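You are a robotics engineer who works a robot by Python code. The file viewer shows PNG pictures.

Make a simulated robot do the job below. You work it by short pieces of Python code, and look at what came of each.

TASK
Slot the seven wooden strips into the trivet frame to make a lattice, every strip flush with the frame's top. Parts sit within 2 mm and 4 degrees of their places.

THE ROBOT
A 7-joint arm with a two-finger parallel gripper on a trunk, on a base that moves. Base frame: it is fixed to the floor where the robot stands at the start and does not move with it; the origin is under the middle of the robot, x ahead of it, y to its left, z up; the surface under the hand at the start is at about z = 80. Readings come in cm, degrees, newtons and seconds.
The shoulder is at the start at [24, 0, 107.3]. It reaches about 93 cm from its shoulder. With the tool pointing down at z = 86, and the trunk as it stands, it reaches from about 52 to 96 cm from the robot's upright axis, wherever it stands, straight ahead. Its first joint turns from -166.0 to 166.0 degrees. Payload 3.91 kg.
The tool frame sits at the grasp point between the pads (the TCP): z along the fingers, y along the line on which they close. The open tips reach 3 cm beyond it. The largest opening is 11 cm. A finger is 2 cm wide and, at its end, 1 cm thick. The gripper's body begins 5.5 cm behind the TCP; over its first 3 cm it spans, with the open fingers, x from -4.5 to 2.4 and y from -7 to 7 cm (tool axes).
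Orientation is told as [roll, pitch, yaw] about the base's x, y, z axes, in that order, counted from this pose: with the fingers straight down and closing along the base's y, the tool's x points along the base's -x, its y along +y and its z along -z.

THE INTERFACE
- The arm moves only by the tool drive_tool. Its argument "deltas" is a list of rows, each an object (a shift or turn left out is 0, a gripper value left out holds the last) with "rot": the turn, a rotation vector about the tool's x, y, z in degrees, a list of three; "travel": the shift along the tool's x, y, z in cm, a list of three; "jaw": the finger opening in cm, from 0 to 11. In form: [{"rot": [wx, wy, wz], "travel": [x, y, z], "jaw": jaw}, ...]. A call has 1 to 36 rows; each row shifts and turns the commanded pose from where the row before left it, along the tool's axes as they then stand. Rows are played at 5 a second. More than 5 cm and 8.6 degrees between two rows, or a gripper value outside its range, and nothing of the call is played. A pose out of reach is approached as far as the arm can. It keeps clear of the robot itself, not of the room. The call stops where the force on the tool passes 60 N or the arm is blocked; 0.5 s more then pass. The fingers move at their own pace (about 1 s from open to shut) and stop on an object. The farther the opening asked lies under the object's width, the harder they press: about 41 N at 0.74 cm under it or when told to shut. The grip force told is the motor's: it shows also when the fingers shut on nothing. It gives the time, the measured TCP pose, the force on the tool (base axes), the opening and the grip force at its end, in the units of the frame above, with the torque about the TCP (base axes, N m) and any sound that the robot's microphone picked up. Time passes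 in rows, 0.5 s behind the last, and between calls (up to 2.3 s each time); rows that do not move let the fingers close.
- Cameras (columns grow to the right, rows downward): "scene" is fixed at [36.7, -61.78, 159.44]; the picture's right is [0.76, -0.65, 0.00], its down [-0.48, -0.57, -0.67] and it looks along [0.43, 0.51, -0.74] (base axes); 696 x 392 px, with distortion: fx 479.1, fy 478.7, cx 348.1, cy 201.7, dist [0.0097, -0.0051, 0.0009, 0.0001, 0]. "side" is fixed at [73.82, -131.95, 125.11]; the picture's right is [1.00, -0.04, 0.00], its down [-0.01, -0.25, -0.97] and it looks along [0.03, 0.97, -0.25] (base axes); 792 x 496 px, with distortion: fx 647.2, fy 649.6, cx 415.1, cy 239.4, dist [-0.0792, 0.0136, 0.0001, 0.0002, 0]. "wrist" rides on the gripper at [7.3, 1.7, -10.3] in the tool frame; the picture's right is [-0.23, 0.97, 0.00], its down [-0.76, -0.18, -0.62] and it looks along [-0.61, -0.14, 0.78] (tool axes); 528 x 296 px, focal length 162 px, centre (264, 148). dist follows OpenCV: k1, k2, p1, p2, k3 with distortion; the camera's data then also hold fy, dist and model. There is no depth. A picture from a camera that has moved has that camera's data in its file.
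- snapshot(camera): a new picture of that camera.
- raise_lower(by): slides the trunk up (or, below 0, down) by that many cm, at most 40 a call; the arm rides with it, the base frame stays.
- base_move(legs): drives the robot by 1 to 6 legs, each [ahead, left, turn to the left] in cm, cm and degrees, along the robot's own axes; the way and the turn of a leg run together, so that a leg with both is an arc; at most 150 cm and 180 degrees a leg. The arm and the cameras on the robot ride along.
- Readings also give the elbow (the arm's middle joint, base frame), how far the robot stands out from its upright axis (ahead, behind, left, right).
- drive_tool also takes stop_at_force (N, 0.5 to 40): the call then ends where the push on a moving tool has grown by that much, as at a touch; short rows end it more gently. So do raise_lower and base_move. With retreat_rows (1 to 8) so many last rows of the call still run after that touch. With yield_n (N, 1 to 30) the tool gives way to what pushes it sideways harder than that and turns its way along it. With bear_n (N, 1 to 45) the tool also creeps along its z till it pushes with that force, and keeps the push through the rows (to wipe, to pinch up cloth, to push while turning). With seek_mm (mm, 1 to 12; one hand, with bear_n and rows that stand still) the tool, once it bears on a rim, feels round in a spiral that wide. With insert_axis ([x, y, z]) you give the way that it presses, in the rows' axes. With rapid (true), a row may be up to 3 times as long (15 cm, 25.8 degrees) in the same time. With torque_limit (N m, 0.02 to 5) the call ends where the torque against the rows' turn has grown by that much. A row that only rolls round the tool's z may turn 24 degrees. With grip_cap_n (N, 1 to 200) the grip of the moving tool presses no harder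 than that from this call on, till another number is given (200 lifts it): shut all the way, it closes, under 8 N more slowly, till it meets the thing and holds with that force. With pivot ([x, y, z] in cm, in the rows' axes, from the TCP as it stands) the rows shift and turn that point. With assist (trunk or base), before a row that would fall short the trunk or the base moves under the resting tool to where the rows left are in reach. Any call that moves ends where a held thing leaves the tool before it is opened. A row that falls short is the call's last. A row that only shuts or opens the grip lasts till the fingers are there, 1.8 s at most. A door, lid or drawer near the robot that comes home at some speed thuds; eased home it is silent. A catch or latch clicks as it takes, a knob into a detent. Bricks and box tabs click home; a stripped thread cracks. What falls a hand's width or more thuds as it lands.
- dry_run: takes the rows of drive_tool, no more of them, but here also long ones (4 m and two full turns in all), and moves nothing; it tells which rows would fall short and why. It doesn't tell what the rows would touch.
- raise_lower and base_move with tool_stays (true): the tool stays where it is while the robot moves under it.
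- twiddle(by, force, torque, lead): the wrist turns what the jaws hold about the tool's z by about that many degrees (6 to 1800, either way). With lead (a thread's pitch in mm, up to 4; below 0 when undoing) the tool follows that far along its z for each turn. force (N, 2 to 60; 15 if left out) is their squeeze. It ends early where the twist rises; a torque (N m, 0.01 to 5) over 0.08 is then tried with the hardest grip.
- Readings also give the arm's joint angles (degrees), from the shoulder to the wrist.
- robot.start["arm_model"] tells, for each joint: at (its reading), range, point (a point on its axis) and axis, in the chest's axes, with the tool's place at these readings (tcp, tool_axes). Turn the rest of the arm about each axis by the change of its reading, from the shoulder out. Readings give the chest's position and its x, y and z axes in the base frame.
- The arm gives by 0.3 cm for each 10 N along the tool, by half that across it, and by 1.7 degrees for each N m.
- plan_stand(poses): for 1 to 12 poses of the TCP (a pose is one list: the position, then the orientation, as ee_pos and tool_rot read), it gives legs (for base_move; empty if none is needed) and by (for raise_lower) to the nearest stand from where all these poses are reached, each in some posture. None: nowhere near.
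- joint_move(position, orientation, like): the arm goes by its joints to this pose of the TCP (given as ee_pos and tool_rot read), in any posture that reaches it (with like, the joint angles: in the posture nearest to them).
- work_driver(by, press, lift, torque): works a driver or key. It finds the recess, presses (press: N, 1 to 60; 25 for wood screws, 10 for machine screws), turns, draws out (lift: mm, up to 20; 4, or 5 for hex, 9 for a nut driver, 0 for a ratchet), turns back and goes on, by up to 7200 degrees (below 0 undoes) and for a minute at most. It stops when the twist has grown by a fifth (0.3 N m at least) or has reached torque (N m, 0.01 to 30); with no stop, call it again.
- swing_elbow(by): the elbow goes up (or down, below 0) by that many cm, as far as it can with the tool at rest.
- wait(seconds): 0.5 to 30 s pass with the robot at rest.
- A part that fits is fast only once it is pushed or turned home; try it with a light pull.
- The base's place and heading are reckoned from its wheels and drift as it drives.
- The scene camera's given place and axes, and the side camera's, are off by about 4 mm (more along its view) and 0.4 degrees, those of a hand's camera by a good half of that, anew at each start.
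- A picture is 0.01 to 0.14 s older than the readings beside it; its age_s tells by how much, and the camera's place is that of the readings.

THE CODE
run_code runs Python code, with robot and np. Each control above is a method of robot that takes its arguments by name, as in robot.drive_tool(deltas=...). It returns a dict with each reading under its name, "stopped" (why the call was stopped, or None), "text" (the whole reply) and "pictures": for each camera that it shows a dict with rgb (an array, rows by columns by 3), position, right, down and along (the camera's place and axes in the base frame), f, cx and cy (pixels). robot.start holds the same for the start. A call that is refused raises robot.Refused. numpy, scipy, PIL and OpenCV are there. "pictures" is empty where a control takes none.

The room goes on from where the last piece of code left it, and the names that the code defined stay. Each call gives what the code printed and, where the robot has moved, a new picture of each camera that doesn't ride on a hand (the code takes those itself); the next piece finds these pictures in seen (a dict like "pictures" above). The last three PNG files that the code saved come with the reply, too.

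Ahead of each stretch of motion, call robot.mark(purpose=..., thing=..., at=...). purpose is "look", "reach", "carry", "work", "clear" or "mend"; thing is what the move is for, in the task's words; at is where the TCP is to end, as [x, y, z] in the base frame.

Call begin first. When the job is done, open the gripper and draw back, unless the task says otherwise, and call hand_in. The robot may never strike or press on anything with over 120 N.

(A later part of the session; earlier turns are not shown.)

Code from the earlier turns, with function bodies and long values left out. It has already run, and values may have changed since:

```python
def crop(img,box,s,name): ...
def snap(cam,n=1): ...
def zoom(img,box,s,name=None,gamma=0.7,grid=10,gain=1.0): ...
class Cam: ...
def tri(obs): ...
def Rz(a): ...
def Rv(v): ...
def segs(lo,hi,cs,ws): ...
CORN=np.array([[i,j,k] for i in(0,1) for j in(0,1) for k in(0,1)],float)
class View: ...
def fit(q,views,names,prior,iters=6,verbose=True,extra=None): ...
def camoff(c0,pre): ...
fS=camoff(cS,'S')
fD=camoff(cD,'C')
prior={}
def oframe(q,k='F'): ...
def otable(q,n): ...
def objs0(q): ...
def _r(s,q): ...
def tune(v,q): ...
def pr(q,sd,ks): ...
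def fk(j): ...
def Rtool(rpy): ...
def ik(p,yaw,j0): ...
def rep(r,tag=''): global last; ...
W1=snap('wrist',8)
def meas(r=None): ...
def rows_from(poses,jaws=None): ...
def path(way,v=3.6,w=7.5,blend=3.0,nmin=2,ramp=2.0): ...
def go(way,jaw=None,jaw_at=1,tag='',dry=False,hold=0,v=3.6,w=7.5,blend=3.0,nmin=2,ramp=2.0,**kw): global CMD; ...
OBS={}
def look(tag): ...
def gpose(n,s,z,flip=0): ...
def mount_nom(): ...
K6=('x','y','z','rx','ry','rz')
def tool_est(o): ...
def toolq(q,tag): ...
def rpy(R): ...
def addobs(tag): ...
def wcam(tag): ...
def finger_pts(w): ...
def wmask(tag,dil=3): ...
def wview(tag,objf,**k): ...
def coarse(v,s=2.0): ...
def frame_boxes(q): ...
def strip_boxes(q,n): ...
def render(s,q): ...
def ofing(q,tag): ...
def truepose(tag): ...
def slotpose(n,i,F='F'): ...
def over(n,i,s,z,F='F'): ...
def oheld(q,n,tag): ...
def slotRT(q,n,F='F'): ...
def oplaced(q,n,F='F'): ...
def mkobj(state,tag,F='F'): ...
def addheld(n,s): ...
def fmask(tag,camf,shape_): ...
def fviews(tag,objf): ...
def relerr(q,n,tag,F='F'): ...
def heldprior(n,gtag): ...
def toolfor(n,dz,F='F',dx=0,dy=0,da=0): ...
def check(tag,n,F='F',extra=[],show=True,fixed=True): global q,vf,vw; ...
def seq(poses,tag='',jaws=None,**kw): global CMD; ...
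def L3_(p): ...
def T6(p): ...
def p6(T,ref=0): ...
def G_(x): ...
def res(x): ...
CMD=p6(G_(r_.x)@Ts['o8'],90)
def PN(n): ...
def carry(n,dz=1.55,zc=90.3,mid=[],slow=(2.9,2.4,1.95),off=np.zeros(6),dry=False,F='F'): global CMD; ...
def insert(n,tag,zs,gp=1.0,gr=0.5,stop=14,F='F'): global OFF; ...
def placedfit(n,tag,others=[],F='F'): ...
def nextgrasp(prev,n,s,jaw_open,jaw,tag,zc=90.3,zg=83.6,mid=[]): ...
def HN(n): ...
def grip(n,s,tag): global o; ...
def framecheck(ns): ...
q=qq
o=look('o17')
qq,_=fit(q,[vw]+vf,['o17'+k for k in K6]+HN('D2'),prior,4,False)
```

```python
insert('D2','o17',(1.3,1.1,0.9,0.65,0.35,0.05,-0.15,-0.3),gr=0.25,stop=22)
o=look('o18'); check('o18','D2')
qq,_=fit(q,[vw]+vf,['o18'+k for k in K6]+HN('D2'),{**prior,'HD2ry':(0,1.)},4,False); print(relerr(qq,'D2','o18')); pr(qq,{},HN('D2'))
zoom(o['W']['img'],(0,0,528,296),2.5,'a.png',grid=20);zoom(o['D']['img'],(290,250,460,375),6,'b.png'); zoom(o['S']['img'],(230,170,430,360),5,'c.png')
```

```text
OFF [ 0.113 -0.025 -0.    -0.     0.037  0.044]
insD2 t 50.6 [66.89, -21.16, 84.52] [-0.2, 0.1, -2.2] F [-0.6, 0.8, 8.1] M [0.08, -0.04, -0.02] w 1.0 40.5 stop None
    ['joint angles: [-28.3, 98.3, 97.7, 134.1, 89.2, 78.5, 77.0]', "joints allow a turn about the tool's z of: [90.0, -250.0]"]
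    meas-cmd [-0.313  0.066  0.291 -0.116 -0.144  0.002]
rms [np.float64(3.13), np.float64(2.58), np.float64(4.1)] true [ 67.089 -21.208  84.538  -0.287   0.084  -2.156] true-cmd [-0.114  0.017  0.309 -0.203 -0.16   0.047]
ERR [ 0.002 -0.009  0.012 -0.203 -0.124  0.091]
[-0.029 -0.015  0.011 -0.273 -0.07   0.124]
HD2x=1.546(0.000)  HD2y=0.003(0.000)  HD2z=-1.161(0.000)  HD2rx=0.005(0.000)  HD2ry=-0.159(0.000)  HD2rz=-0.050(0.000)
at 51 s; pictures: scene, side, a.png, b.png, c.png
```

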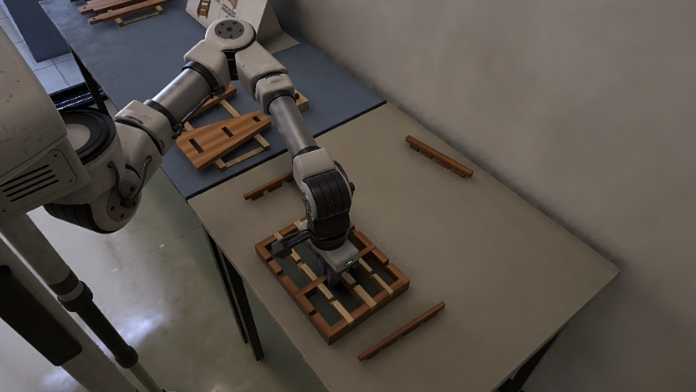

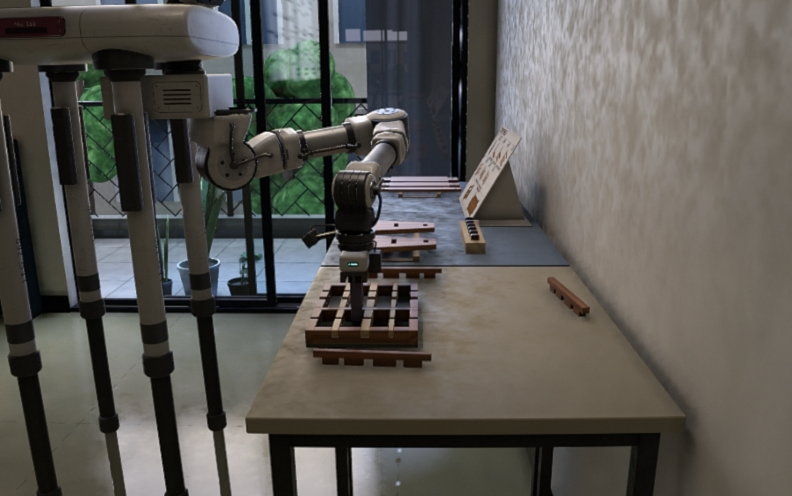

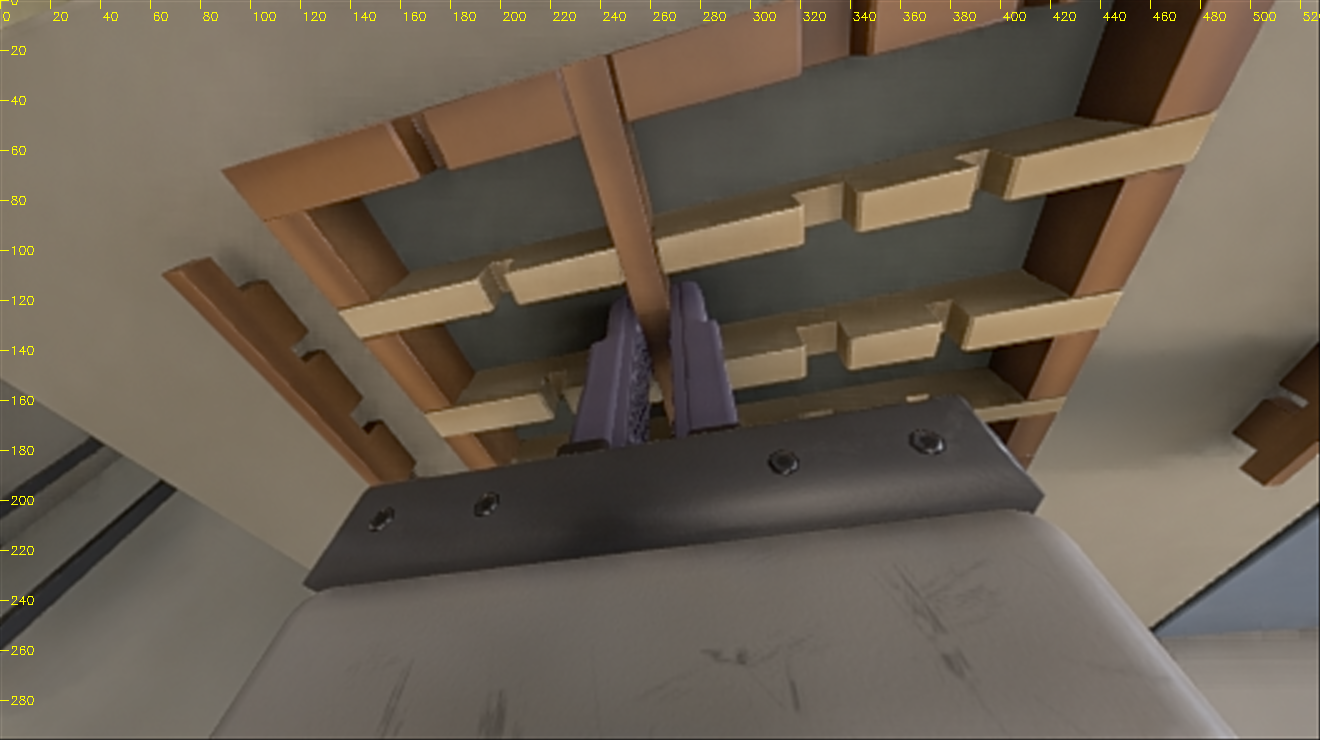

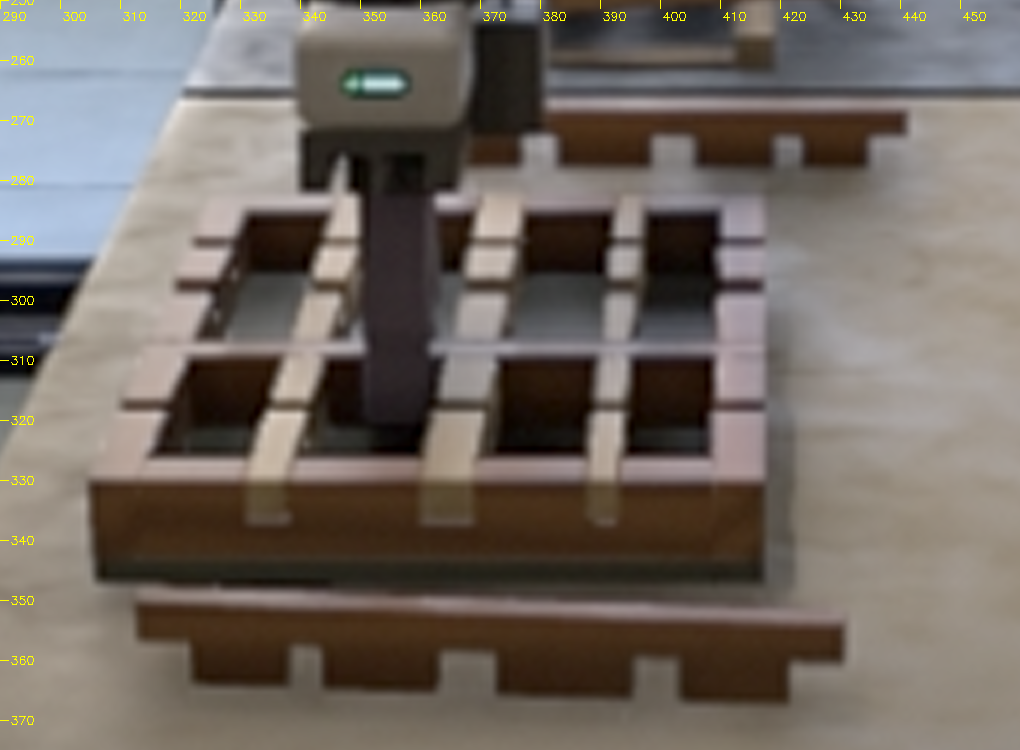

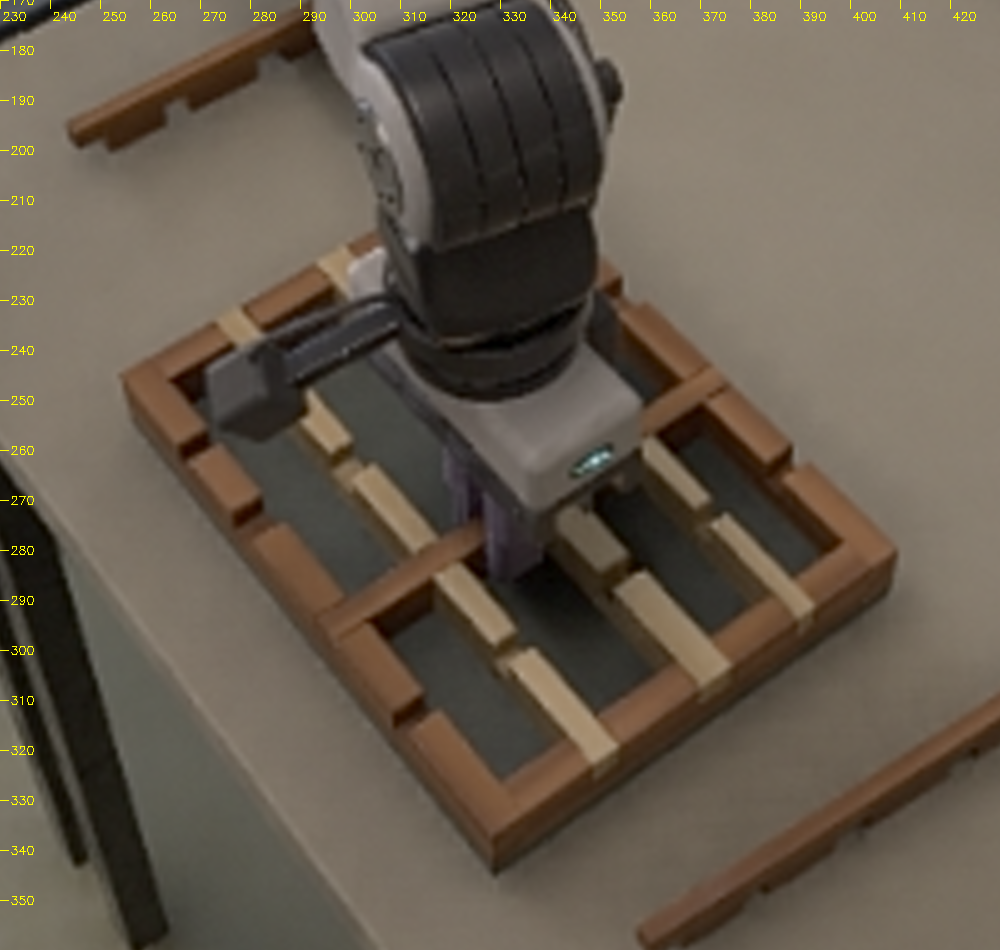

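```python
CMD[:3]+=[-0.1,0.015,0]
print(nextgrasp('D2','D1',-1.55,2.4,2.4,'o19',zc=89.8))
zoom(o['W']['img'],(0,0,528,296),2.5,'a.png',grid=20)
framecheck(['L1','L2','L3','D2'])
zoom(OBS['o16']['W']['img'],(0,110,140,296),5,'b.png',gamma=0.5); zoom(W1['img'],(0,90,160,296),5,'c.png',gamma=0.5)
```

```text
every row is in reach
open t 51.8 [66.89, -21.16, 84.53] [-0.2, 0.2, -2.2] F [0.4, -0.1, 0.5] M [0.03, -0.02, -0.01] w 2.42 0.1 stop None
    ['mean force: [-0.05, -0.07, -0.03]', 'joint angles: [-28.4, 98.4, 97.6, 134.1, 89.1, 78.5, 77.0]', "joints allow a turn about the tool's z of: [90.0, -250.0]"]
atD1 t 55.2 [73.73, 6.9, 83.58] [0.0, 0.0, -2.6] F [-0.4, 0.3, -0.4] M [0.0, -0.02, 0.03] w 2.42 0.1 stop None
    ['joint angles: [-77.9, 94.9, 97.8, 134.1, 92.0, 80.9, 126.6]', "joints allow a turn about the tool's z of: [40.0, -300.0]"]
    meas-cmd [ 0.068  0.085 -0.02   0.     0.     0.115]
grip t 56.2 [73.7, 6.92, 83.59] [0.0, -0.1, -2.8] F [0.3, -0.6, -0.1] M [0.0, -0.02, 0.02] w 0.71 41.2 stop None
    ['mean force: [-0.09, 0.03, -0.24]', 'joint angles: [-77.9, 94.9, 97.8, 134.2, 92.0, 80.9, 126.6]', "joints allow a turn about the tool's z of: [40.0, -300.0]"]
rms [np.float64(3.62), np.float64(2.78), np.float64(3.93)] true [73.633  6.845 83.586 -0.045  0.042 -2.585] true-cmd [-0.029  0.029 -0.014 -0.045  0.042  0.13 ]
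HD1x=1.545(0.006)  HD1y=0.008(0.009)  HD1z=-1.189(0.011)  HD1rx=-0.005(0.059)  HD1ry=0.085(0.045)  HD1rz=0.015(0.062)
True
dF [np.float64(-0.006), np.float64(0.009), np.float64(0.011)]
    L1 [-0.044  0.031  0.047 -0.252 -0.067 -0.016]
    L2 [-0.054 -0.001  0.058 -0.629 -0.063  0.045]
    L3 [-0.035 -0.003  0.047 -0.537 -0.027  0.014]
    D2 [-0.012 -0.054  0.026 -0.317 -0.045  0.22 ]
at 56 s; pictures: scene, side, a.png, b.png, c.png
```

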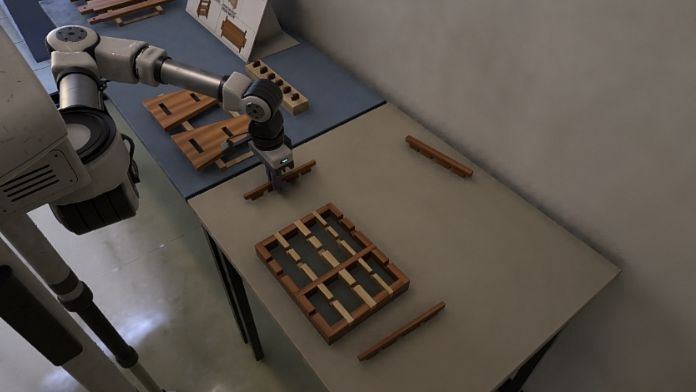

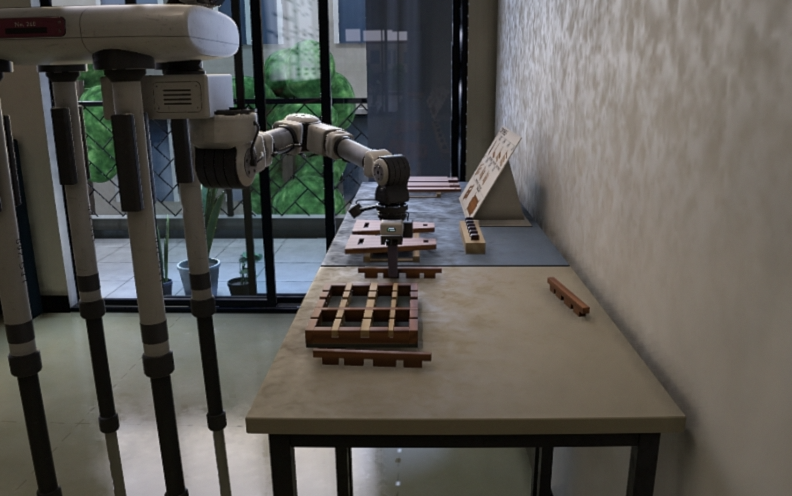

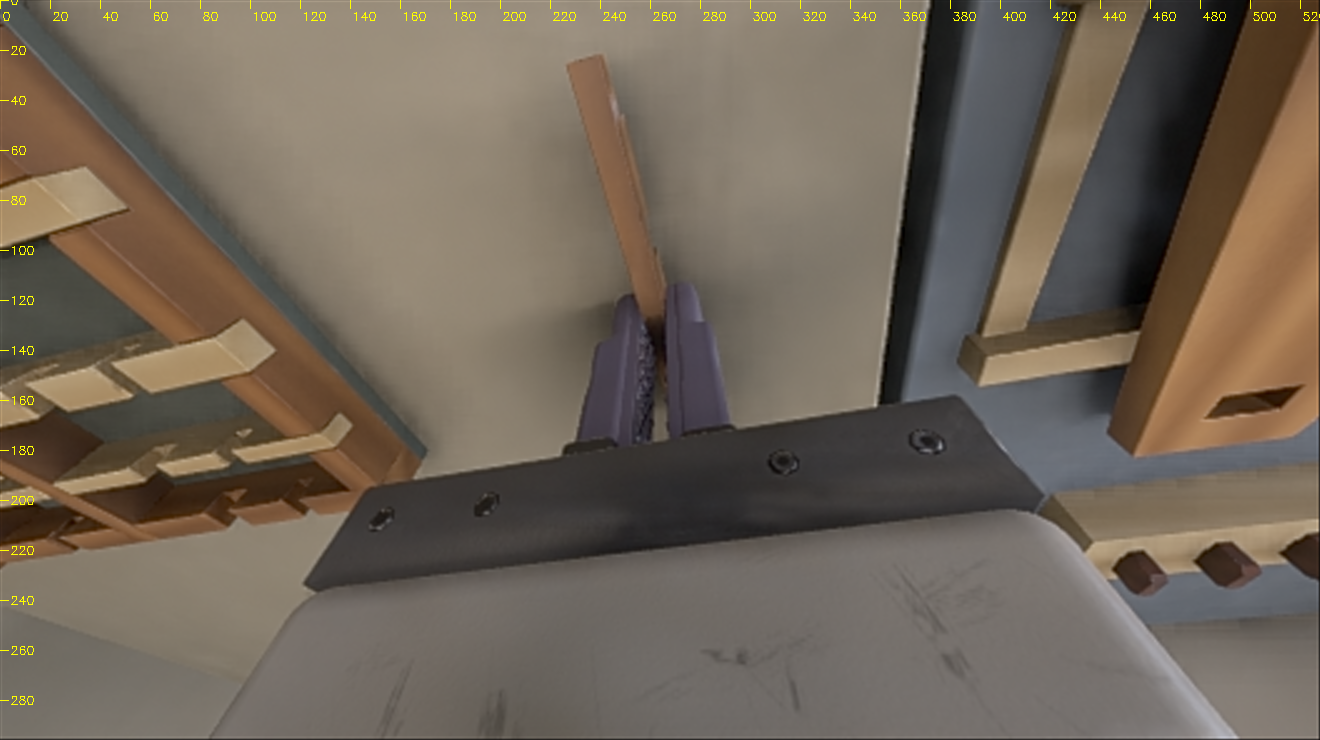

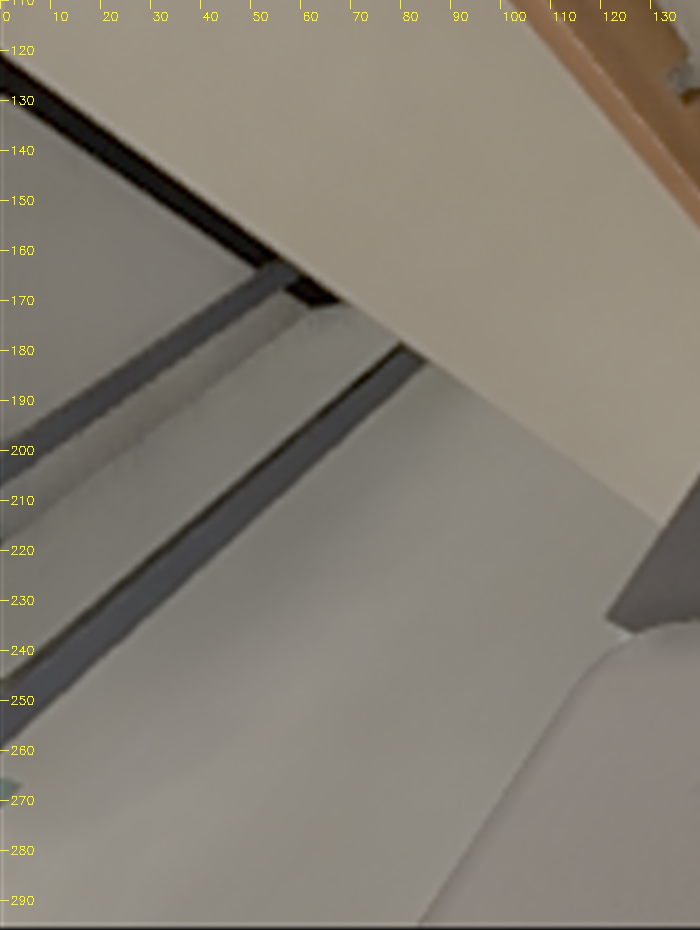

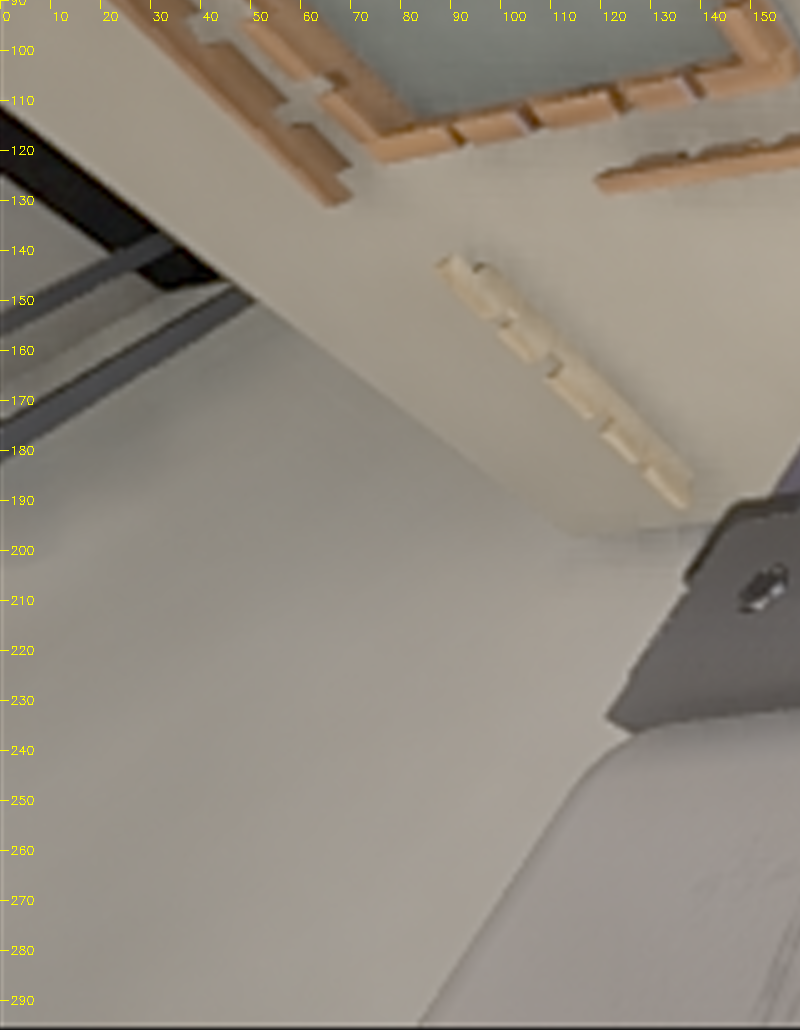

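```python
def refitH(n,tag,adopt=True):
    global q
    qq,_=fit(q,[vw]+vf,[tag+k for k in K6]+HN(n),prior,4,False); print('refit',relerr(qq,n,tag)); pr(qq,{},HN(n))
    if adopt: q=qq
carry('D1',dz=1.5,zc=89.8,off=np.array([0.02,-0.025,0,0,0,0])); o=look('o20'); check('o20','D1'); refitH('D1','o20')
zoom(o['W']['img'],(0,0,528,296),2.5,'a.png',grid=20)
```

```text
15 every row is in reach
carryD1 t 59.7 [67.41, -11.46, 86.21] [0.0, -0.1, -2.8] F [-0.3, 0.0, 0.4] M [0.02, -0.02, 0.05] w 0.71 41.1 stop None
    ['joint angles: [-48.3, 99.3, 94.6, 142.6, 88.1, 79.8, 88.9]', "joints allow a turn about the tool's z of: [80.0, -260.0]"]
    meas-cmd [-0.124 -0.043  0.159 -0.006 -0.015 -0.46 ]
rms [np.float64(3.11), np.float64(2.68), np.float64(3.9)] true [ 67.498 -11.41   86.053  -0.212  -0.185  -2.752] true-cmd [-0.036  0.006  0.002 -0.217 -0.101 -0.412]
ERR [-0.013 -0.035  1.505 -0.217 -0.1   -0.413]
refit [-0.043 -0.033  1.486 -0.211 -0.186 -0.398]
HD1x=1.518(0.000)  HD1y=0.007(0.000)  HD1z=-1.218(0.000)  HD1rx=-0.022(0.000)  HD1ry=-0.011(0.000)  HD1rz=0.024(0.000)
at 60 s; pictures: scene, side, a.png
```

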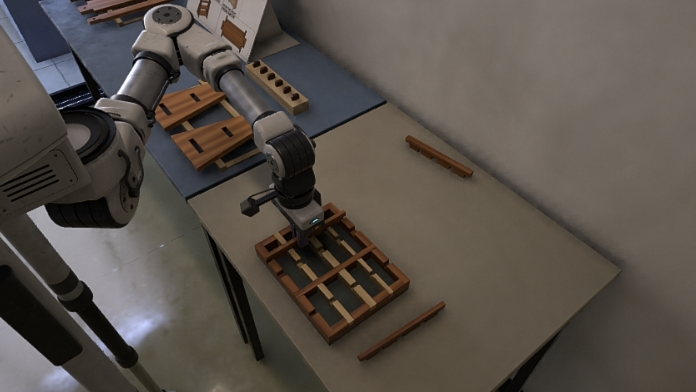

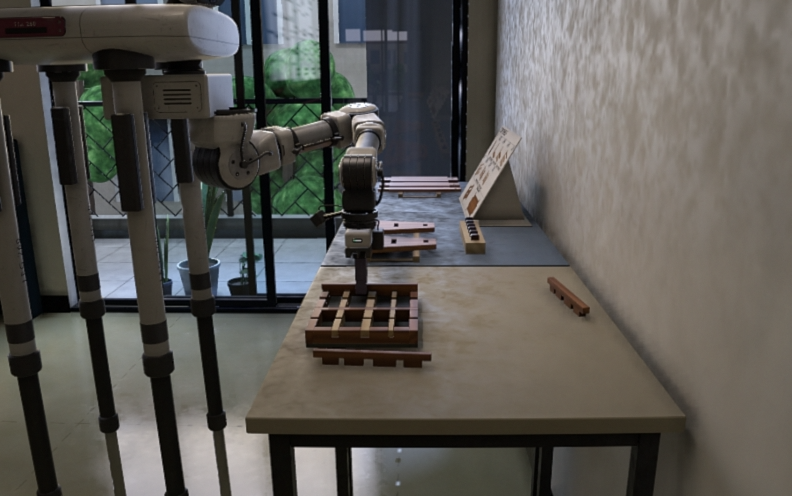

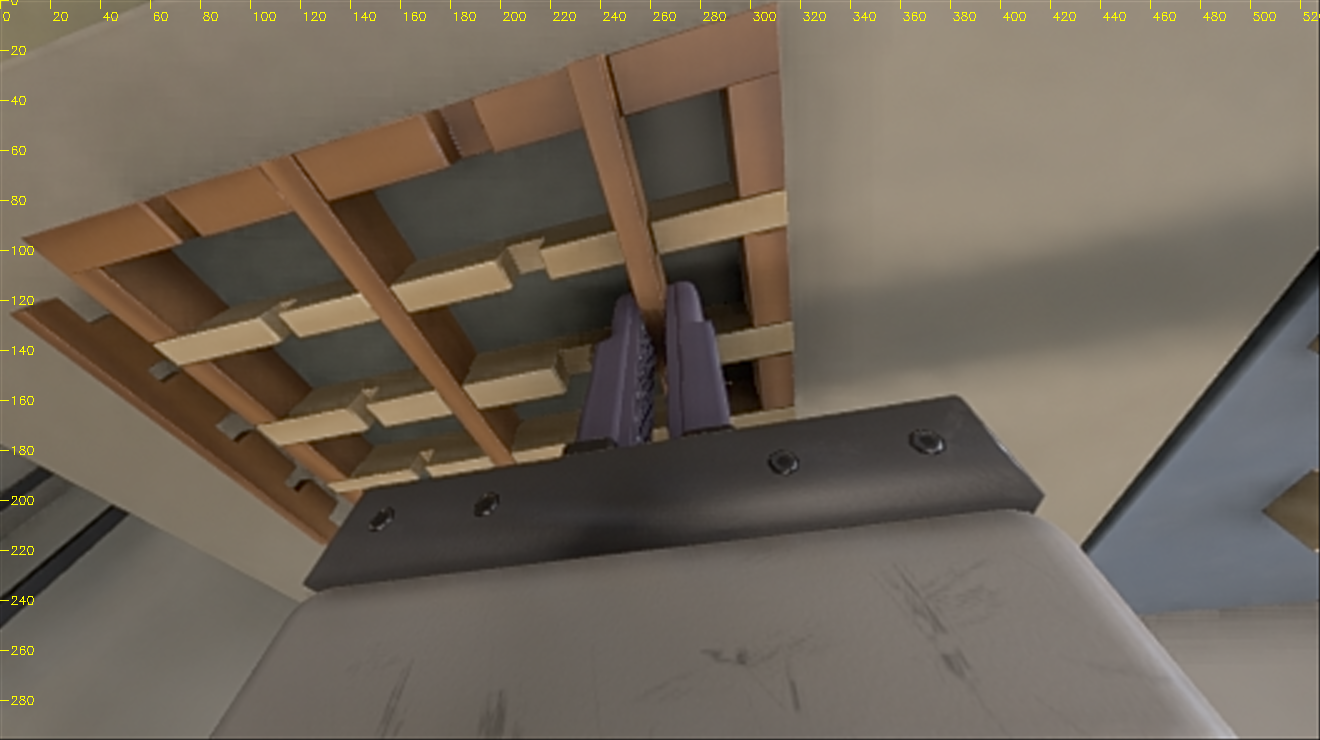

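```python
def seated(n,tag):
    global o
    o=look(tag); check(tag,n)
    qq,_=fit(q,[vw]+vf,[tag+k for k in K6]+HN(n),{**prior,'H'+n+'ry':(0,1.)},4,False); print('seat',relerr(qq,n,tag)); pr(qq,{},HN(n))
    zoom(o['W']['img'],(0,0,528,296),2.5,'a.png',grid=20);zoom(o['D']['img'],(290,250,460,375),6,'b.png')
insert('D1','o20',(1.42,1.3,1.1,0.9,0.65,0.35,0.05,-0.15,-0.3),gr=0.45,stop=15)
seated('D1','o21')
```

```text
OFF [ 0.038 -0.009 -0.    -0.     0.041  0.183]
insD1 t 61.8 [67.5, -11.39, 84.65] [-0.1, -0.2, -2.3] F [0.4, 0.3, 7.0] M [0.02, 0.05, 0.01] w 0.71 41.0 stop None
    ['joint angles: [-47.8, 98.4, 97.5, 142.3, 90.9, 78.8, 88.1]', "joints allow a turn about the tool's z of: [80.0, -260.0]"]
    meas-cmd [-0.081  0.01   0.368 -0.122 -0.252 -0.134]
rms [np.float64(3.44), np.float64(2.77), np.float64(4.28)] true [ 67.535 -11.39   84.565  -0.156  -0.291  -2.255] true-cmd [-0.047  0.01   0.283 -0.178 -0.343 -0.089]
ERR [-0.002 -0.    -0.009 -0.178 -0.302  0.093]
seat [-0.024 -0.007  0.019 -0.161 -0.171  0.002]
HD1x=1.492(0.000)  HD1y=0.003(0.000)  HD1z=-1.177(0.000)  HD1rx=0.022(0.000)  HD1ry=0.098(0.000)  HD1rz=-0.060(0.000)
at 62 s; pictures: scene, side, a.png, b.png
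```

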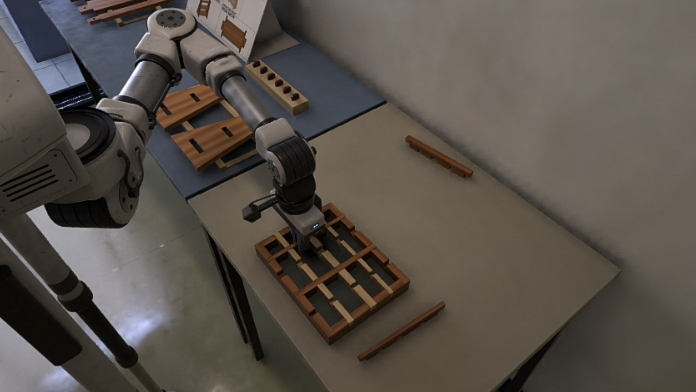

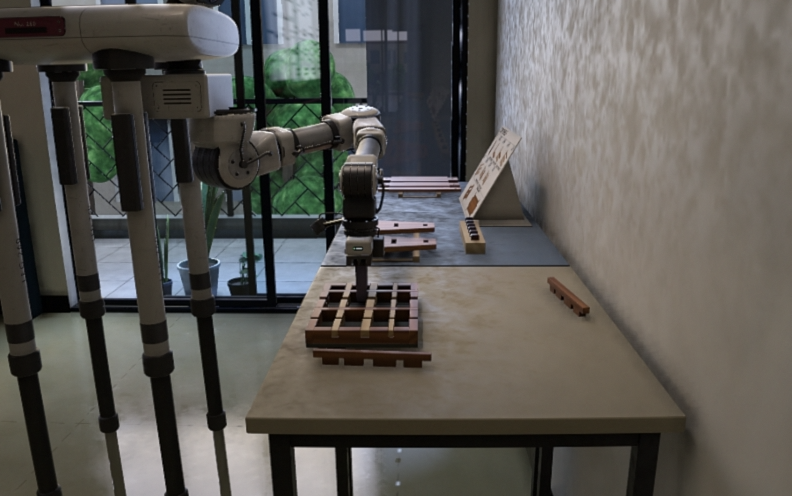

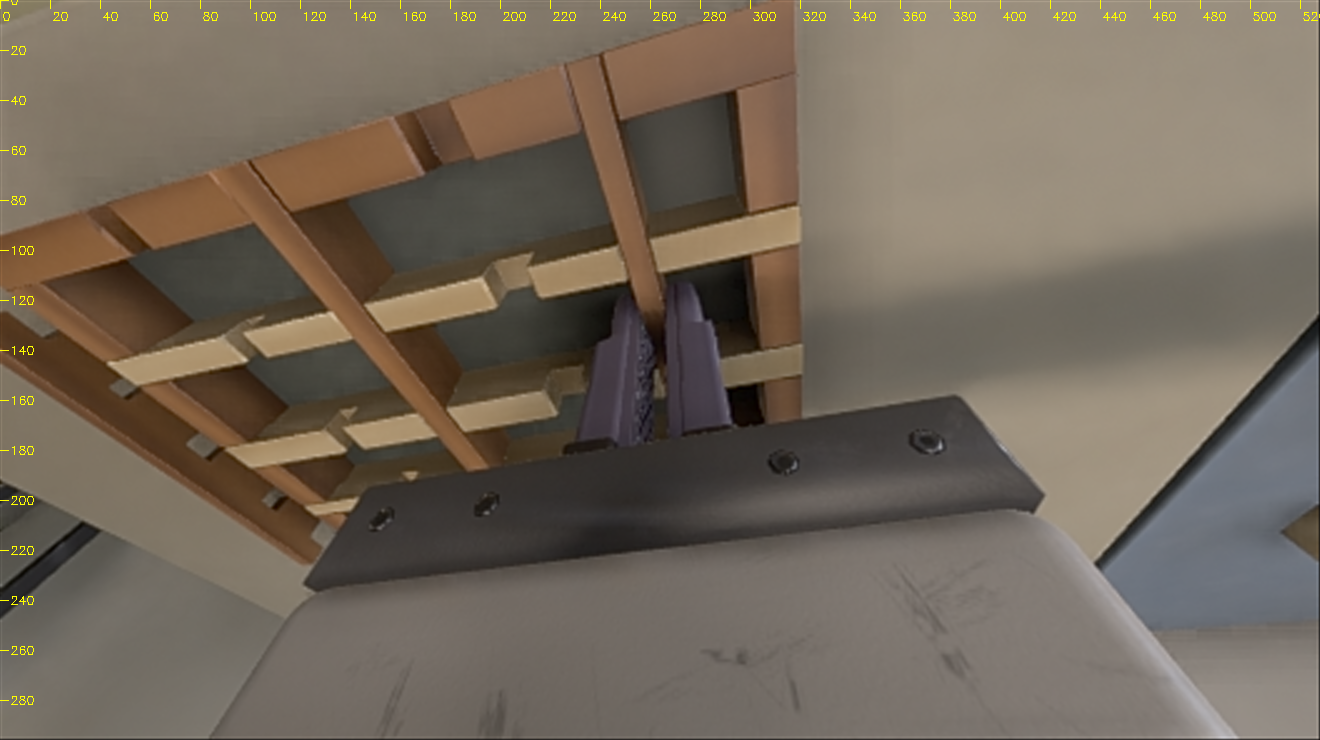

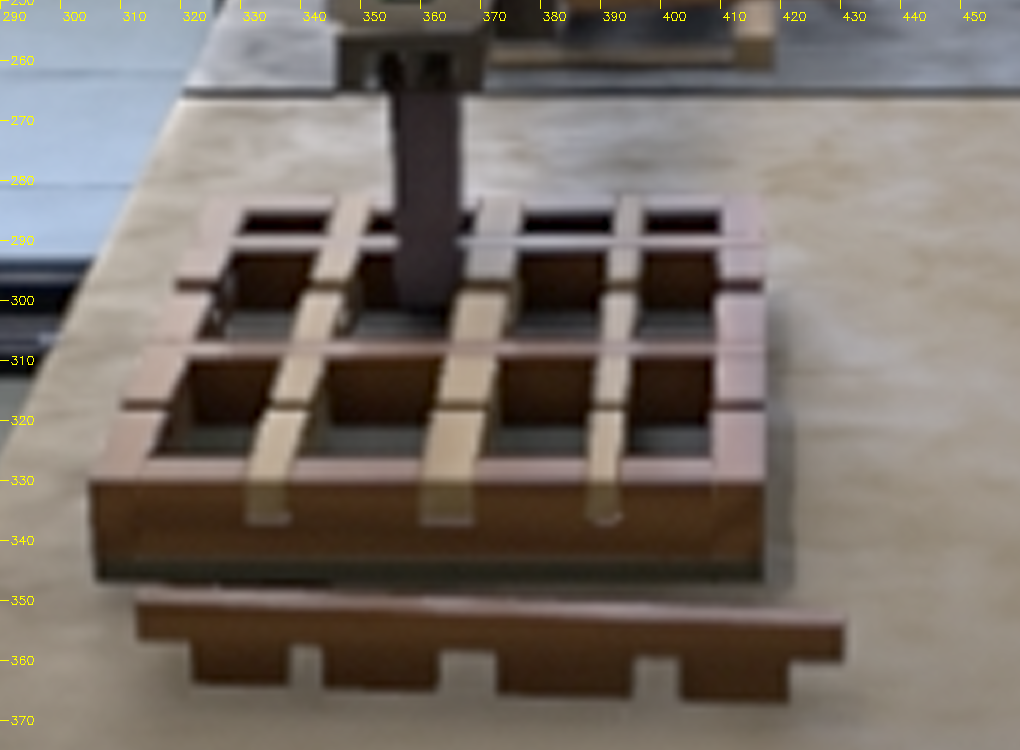

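```python
E=fS(q).onz(np.array([[388.5,101.5],[621.8,270.5]]),q['zt']); E2=wcam('o2')(q).onz(np.array([[49,0],[165,188.]]),q['zt']); print(E,E2)
def plane(c,a,b):
    n=np.cross(c.ray(np.array(a,float)),c.ray(np.array(b,float))); n/=np.linalg.norm(n); return n,n@c.p
for A,B in[(((0,246.5),(80,179)),((0,174.5),(46,147))),(((0,259.5),(85,182.5)),((0,183),(50.5,150)))]:
    n1,d1=plane(wcam('o16')(q),*A); n2,d2=plane(wcam('o1')(q),*B)
    print([np.linalg.solve(np.array([n1,n2,[0,1,0]]),[d1,d2,y]) for y in(-110,-150)], wcam('o16')(q).onz(np.array(A[1],float),0),wcam('o1')(q).onz(np.array(B[1],float),0))
d=(E[0]-E[1]); d/=np.linalg.norm(d); nw=np.array([d[1],-d[0],0])
for s in(-1.55,2.7):
    g=gpose('D3',s,83.6); b=np.array([-2.5,-5.5,-11.5,2.5,5.5,-5.4]); X=(b[:3]+CORN*(b[3:]-b[:3]))@Rtool(g[3:]).T+g[:3]
    print(s,g,'clear of table edge plane',-((X-E[0])@nw).max())
print(fD(q).onz(np.array([[361.5,272.5],[422,272.5]]),84.55+5.5))
```

```text
[[115.983  14.195  80.033]
 [112.945 -55.807  80.033]] [[114.776 -14.867  80.033]
 [115.784  13.82   80.033]]
[array([  92.101, -110.   , -166.085]), array([ 103.072, -150.   ,  119.694])] [ 125.265 -213.51     0.   ] [ 113.03  -204.727    0.   ]
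[array([  92.144, -110.   ,  -94.44 ]), array([ 107.425, -150.   ,  100.141])] [ 130.347 -213.638    0.   ] [ 116.977 -204.353    0.   ]
-1.55 [108.669 -12.314  83.6     0.      0.     96.984] clear of table edge plane 0.3213828432285263
2.7 [108.152  -8.096  83.6     0.      0.     96.984] clear of table edge plane 1.0205185125303644
[[ 67.978 -20.727  90.05 ]
 [ 78.84  -21.189  90.05 ]]
at 62 s; pictures: none, as the robot has not moved
```

```python
CMD[:3]+=[-0.035,0.01,0]
print(nextgrasp('D1','D3',2.72,2.2,3.2,'o22',zc=90.5))
zoom(o['W']['img'],(0,0,528,296),2.5,'a.png',grid=20)
framecheck(['L1','L2','L3','D2','D1'])
```

```text
every row is in reach
open t 62.9 [67.5, -11.4, 84.65] [-0.1, -0.2, -2.2] F [-0.5, -1.0, 0.0] M [-0.01, 0.01, 0.0] w 2.19 0.1 stop None
    ['mean force: [0.19, 0.19, 0.0]', 'joint angles: [-47.8, 98.4, 97.4, 142.4, 90.8, 78.8, 88.0]', "joints allow a turn about the tool's z of: [80.0, -260.0]"]
atD3 t 67.3 [108.07, -8.17, 83.63] [0.1, 0.0, 96.7] F [0.3, -0.1, -0.2] M [0.02, -0.04, 0.01] w 3.18 0.0 stop None
    ['joint angles: [-16.2, 92.3, 102.1, 46.8, 79.8, 82.9, 53.4]', "joints allow a turn about the tool's z of: [120.0, -230.0]"]
    meas-cmd [-0.08  -0.094  0.03   0.1    0.    -0.284]
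grip t 68.1 [108.07, -8.16, 83.62] [0.1, 0.0, 96.7] F [-0.5, -0.4, 0.3] M [-0.03, -0.01, 0.02] w 1.29 41.4 stop None
    ['mean force: [-0.01, 0.28, -0.05]', 'joint angles: [-16.2, 92.3, 102.1, 46.9, 79.8, 82.9, 53.4]', "joints allow a turn about the tool's z of: [120.0, -230.0]"]
rms [np.float64(1.77), np.float64(2.89), np.float64(4.73)] true [108.197  -8.076  83.641   0.098   0.028  96.719] true-cmd [ 0.047  0.     0.041  0.098  0.028 -0.264]
HD3x=-2.748(0.013)  HD3y=-0.013(0.005)  HD3z=-1.270(0.027)  HD3rx=-0.030(0.058)  HD3ry=-0.038(0.057)  HD3rz=0.033(0.046)
True
dF [np.float64(-0.007), np.float64(0.006), np.float64(0.021)]
    L1 [-0.042  0.013  0.055 -0.303 -0.098 -0.111]
    L2 [-0.059 -0.002  0.067 -0.623 -0.104  0.022]
    L3 [-0.055  0.004  0.048 -0.504  0.05  -0.015]
    D2 [-0.011 -0.049  0.025 -0.387 -0.005  0.239]
    D1 [ 0.016 -0.048  0.038  1.246 -0.131  0.08 ]
at 68 s; pictures: scene, side, a.png
```

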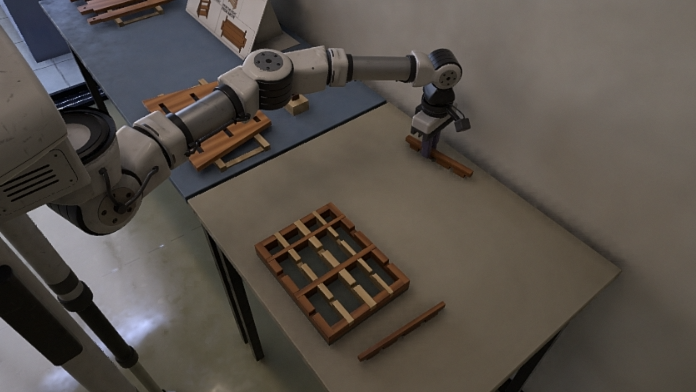

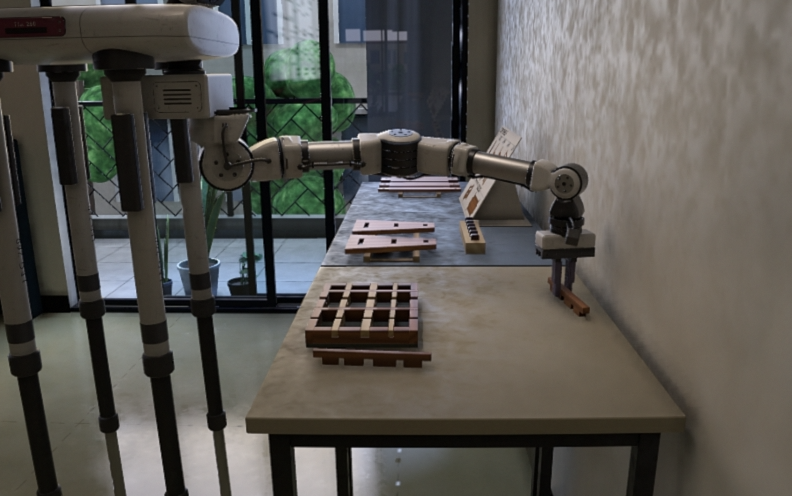

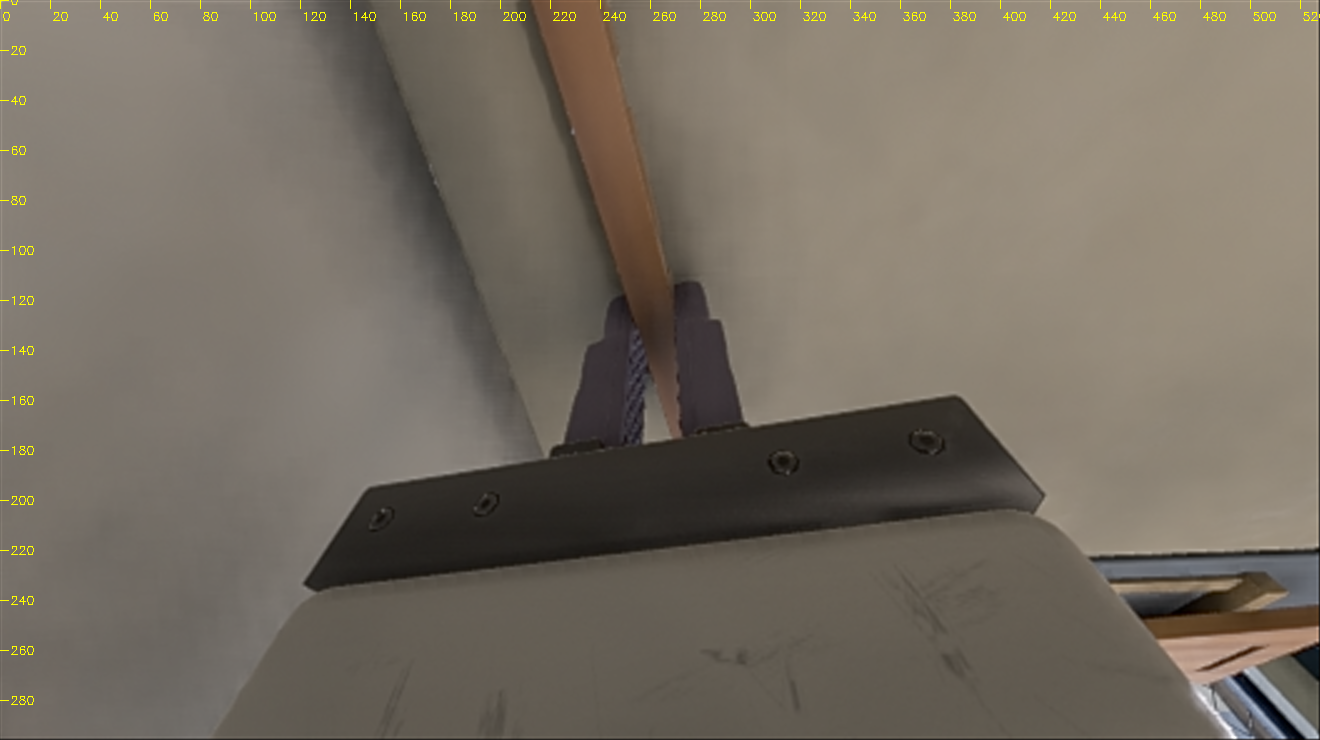

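```python
carry('D3',dz=2.7,zc=90.3,slow=(3.1,)); o=look('o23'); check('o23','D3'); prior['HD3ry']=(0,0.3); refitH('D3','o23')
zoom(o['W']['img'],(0,0,528,296),2.5,'a.png',grid=20); vf[1].overlay(q,'b.png',box=(295,260,440,370),S=7)
```

```text
20 every row is in reach
carryD3 t 72.4 [71.7, -15.73, 87.33] [-0.2, 0.3, -2.6] F [-0.6, 0.2, -0.5] M [0.01, -0.04, -0.02] w 1.29 41.0 stop None
    ['joint angles: [-39.7, 99.9, 93.5, 132.4, 84.7, 80.7, 90.7]', "joints allow a turn about the tool's z of: [80.0, -260.0]"]
    meas-cmd [ 0.064  0.023 -0.002 -0.23   0.262 -0.242]
rms [np.float64(3.43), np.float64(2.73), np.float64(3.93)] true [ 71.646 -15.72   87.325  -0.17    0.177  -2.616] true-cmd [ 0.01   0.033 -0.007 -0.201  0.139 -0.258]
ERR [ 0.005  0.041  2.7   -0.2    0.139 -0.257]
refit [ 0.047  0.054  2.727 -0.165  0.107 -0.281]
HD3x=-2.706(0.000)  HD3y=0.001(0.000)  HD3z=-1.237(0.000)  HD3rx=0.020(0.000)  HD3ry=-0.045(0.000)  HD3rz=0.012(0.000)
at 72 s; pictures: scene, side, a.png, b.png
```

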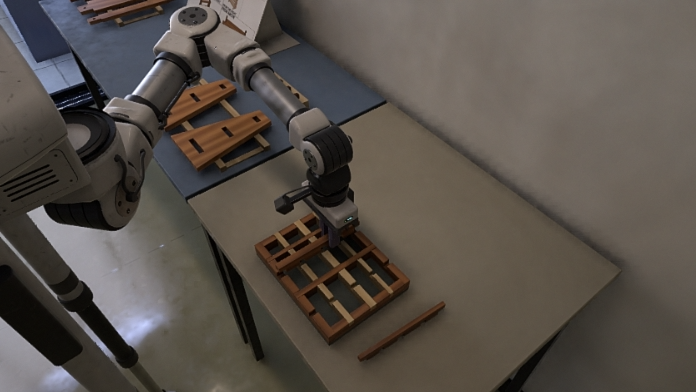

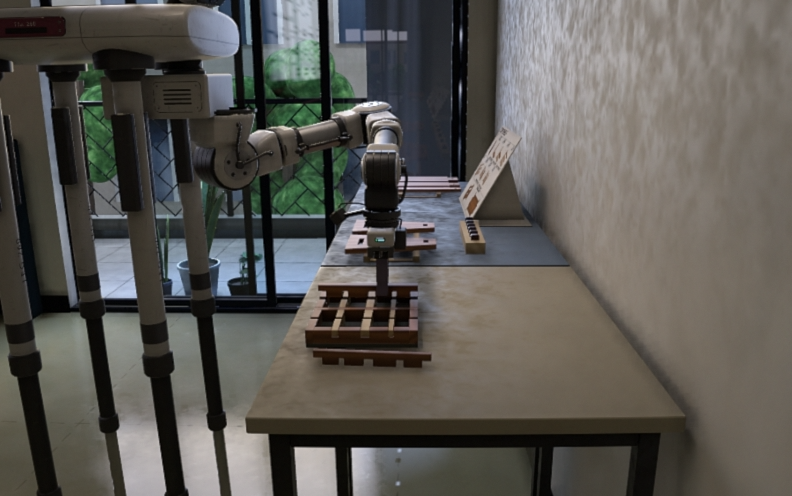

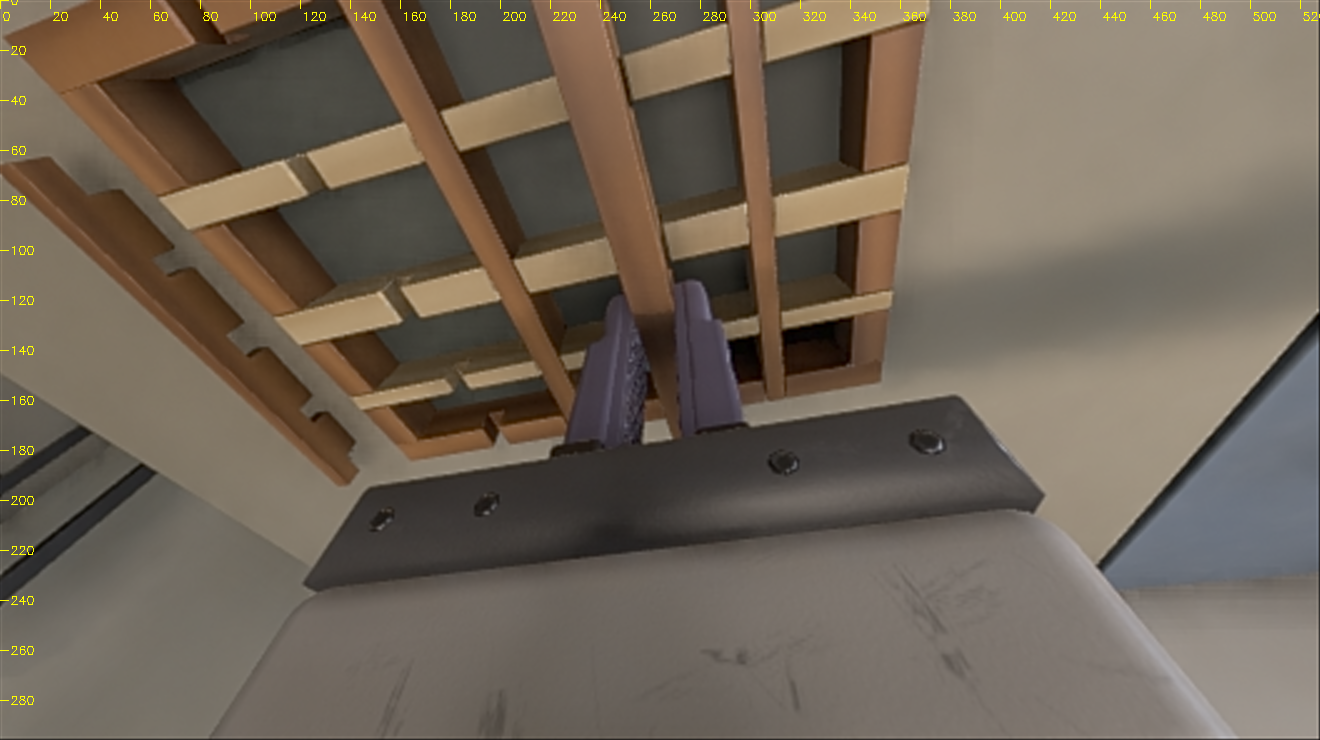

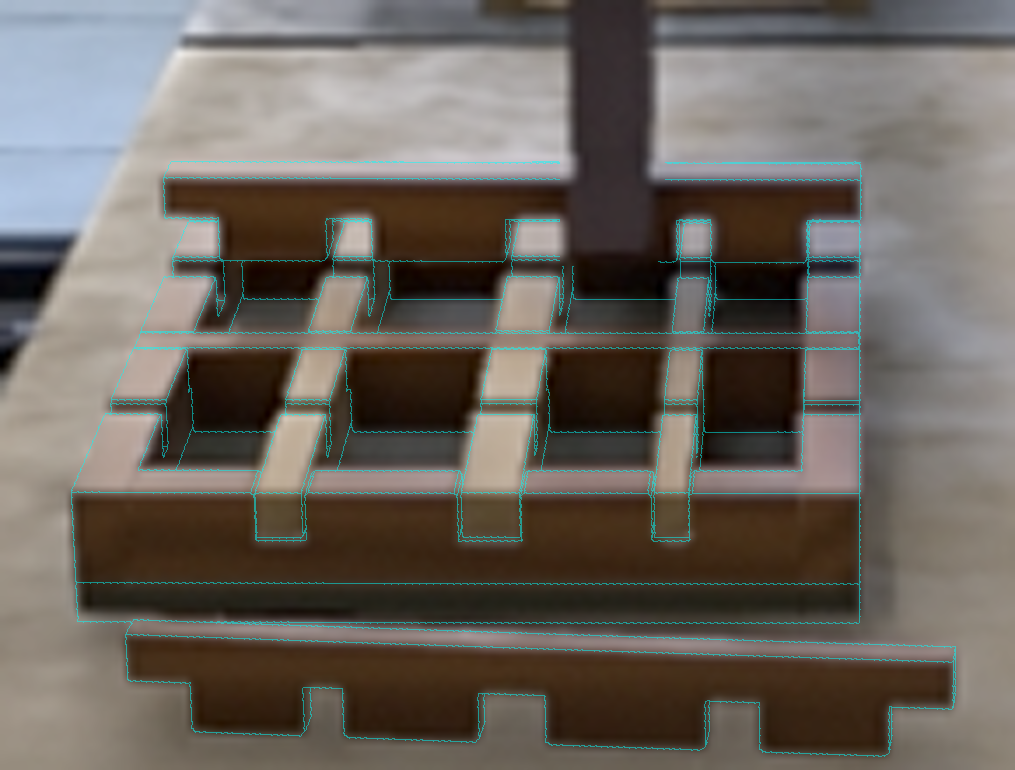

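```python
insert('D3','o23',(2.45,2.1,1.75,1.45,1.2,0.95,0.65,0.35,0.05,-0.15,-0.3),gr=0.6,stop=15)
seated('D3','o24')
```

```text
OFF [-0.008 -0.033 -0.    -0.    -0.068  0.156]
insD3 t 74.9 [71.53, -15.74, 84.59] [0.1, 0.1, -2.2] F [-0.2, 1.1, 8.0] M [0.07, 0.09, 0.01] w 1.29 40.9 stop None
    ['joint angles: [-38.8, 98.2, 97.7, 132.3, 89.0, 78.8, 89.3]', "joints allow a turn about the tool's z of: [80.0, -260.0]"]
    meas-cmd [-0.055  0.055  0.291  0.12   0.123 -0.019]
rms [np.float64(3.61), np.float64(2.79), np.float64(4.91)] true [ 71.6   -15.759  84.606  -0.105  -0.125  -2.132] true-cmd [ 0.015  0.036  0.308 -0.085 -0.102  0.049]
ERR [ 0.01  -0.008 -0.    -0.085 -0.17   0.205]
seat [-0.011 -0.005  0.006 -0.063 -0.024  0.184]
HD3x=-2.727(0.000)  HD3y=0.004(0.000)  HD3z=-1.229(0.000)  HD3rx=0.045(0.000)  HD3ry=0.119(0.000)  HD3rz=-0.010(0.000)
at 75 s; pictures: scene, side, a.png, b.png
```

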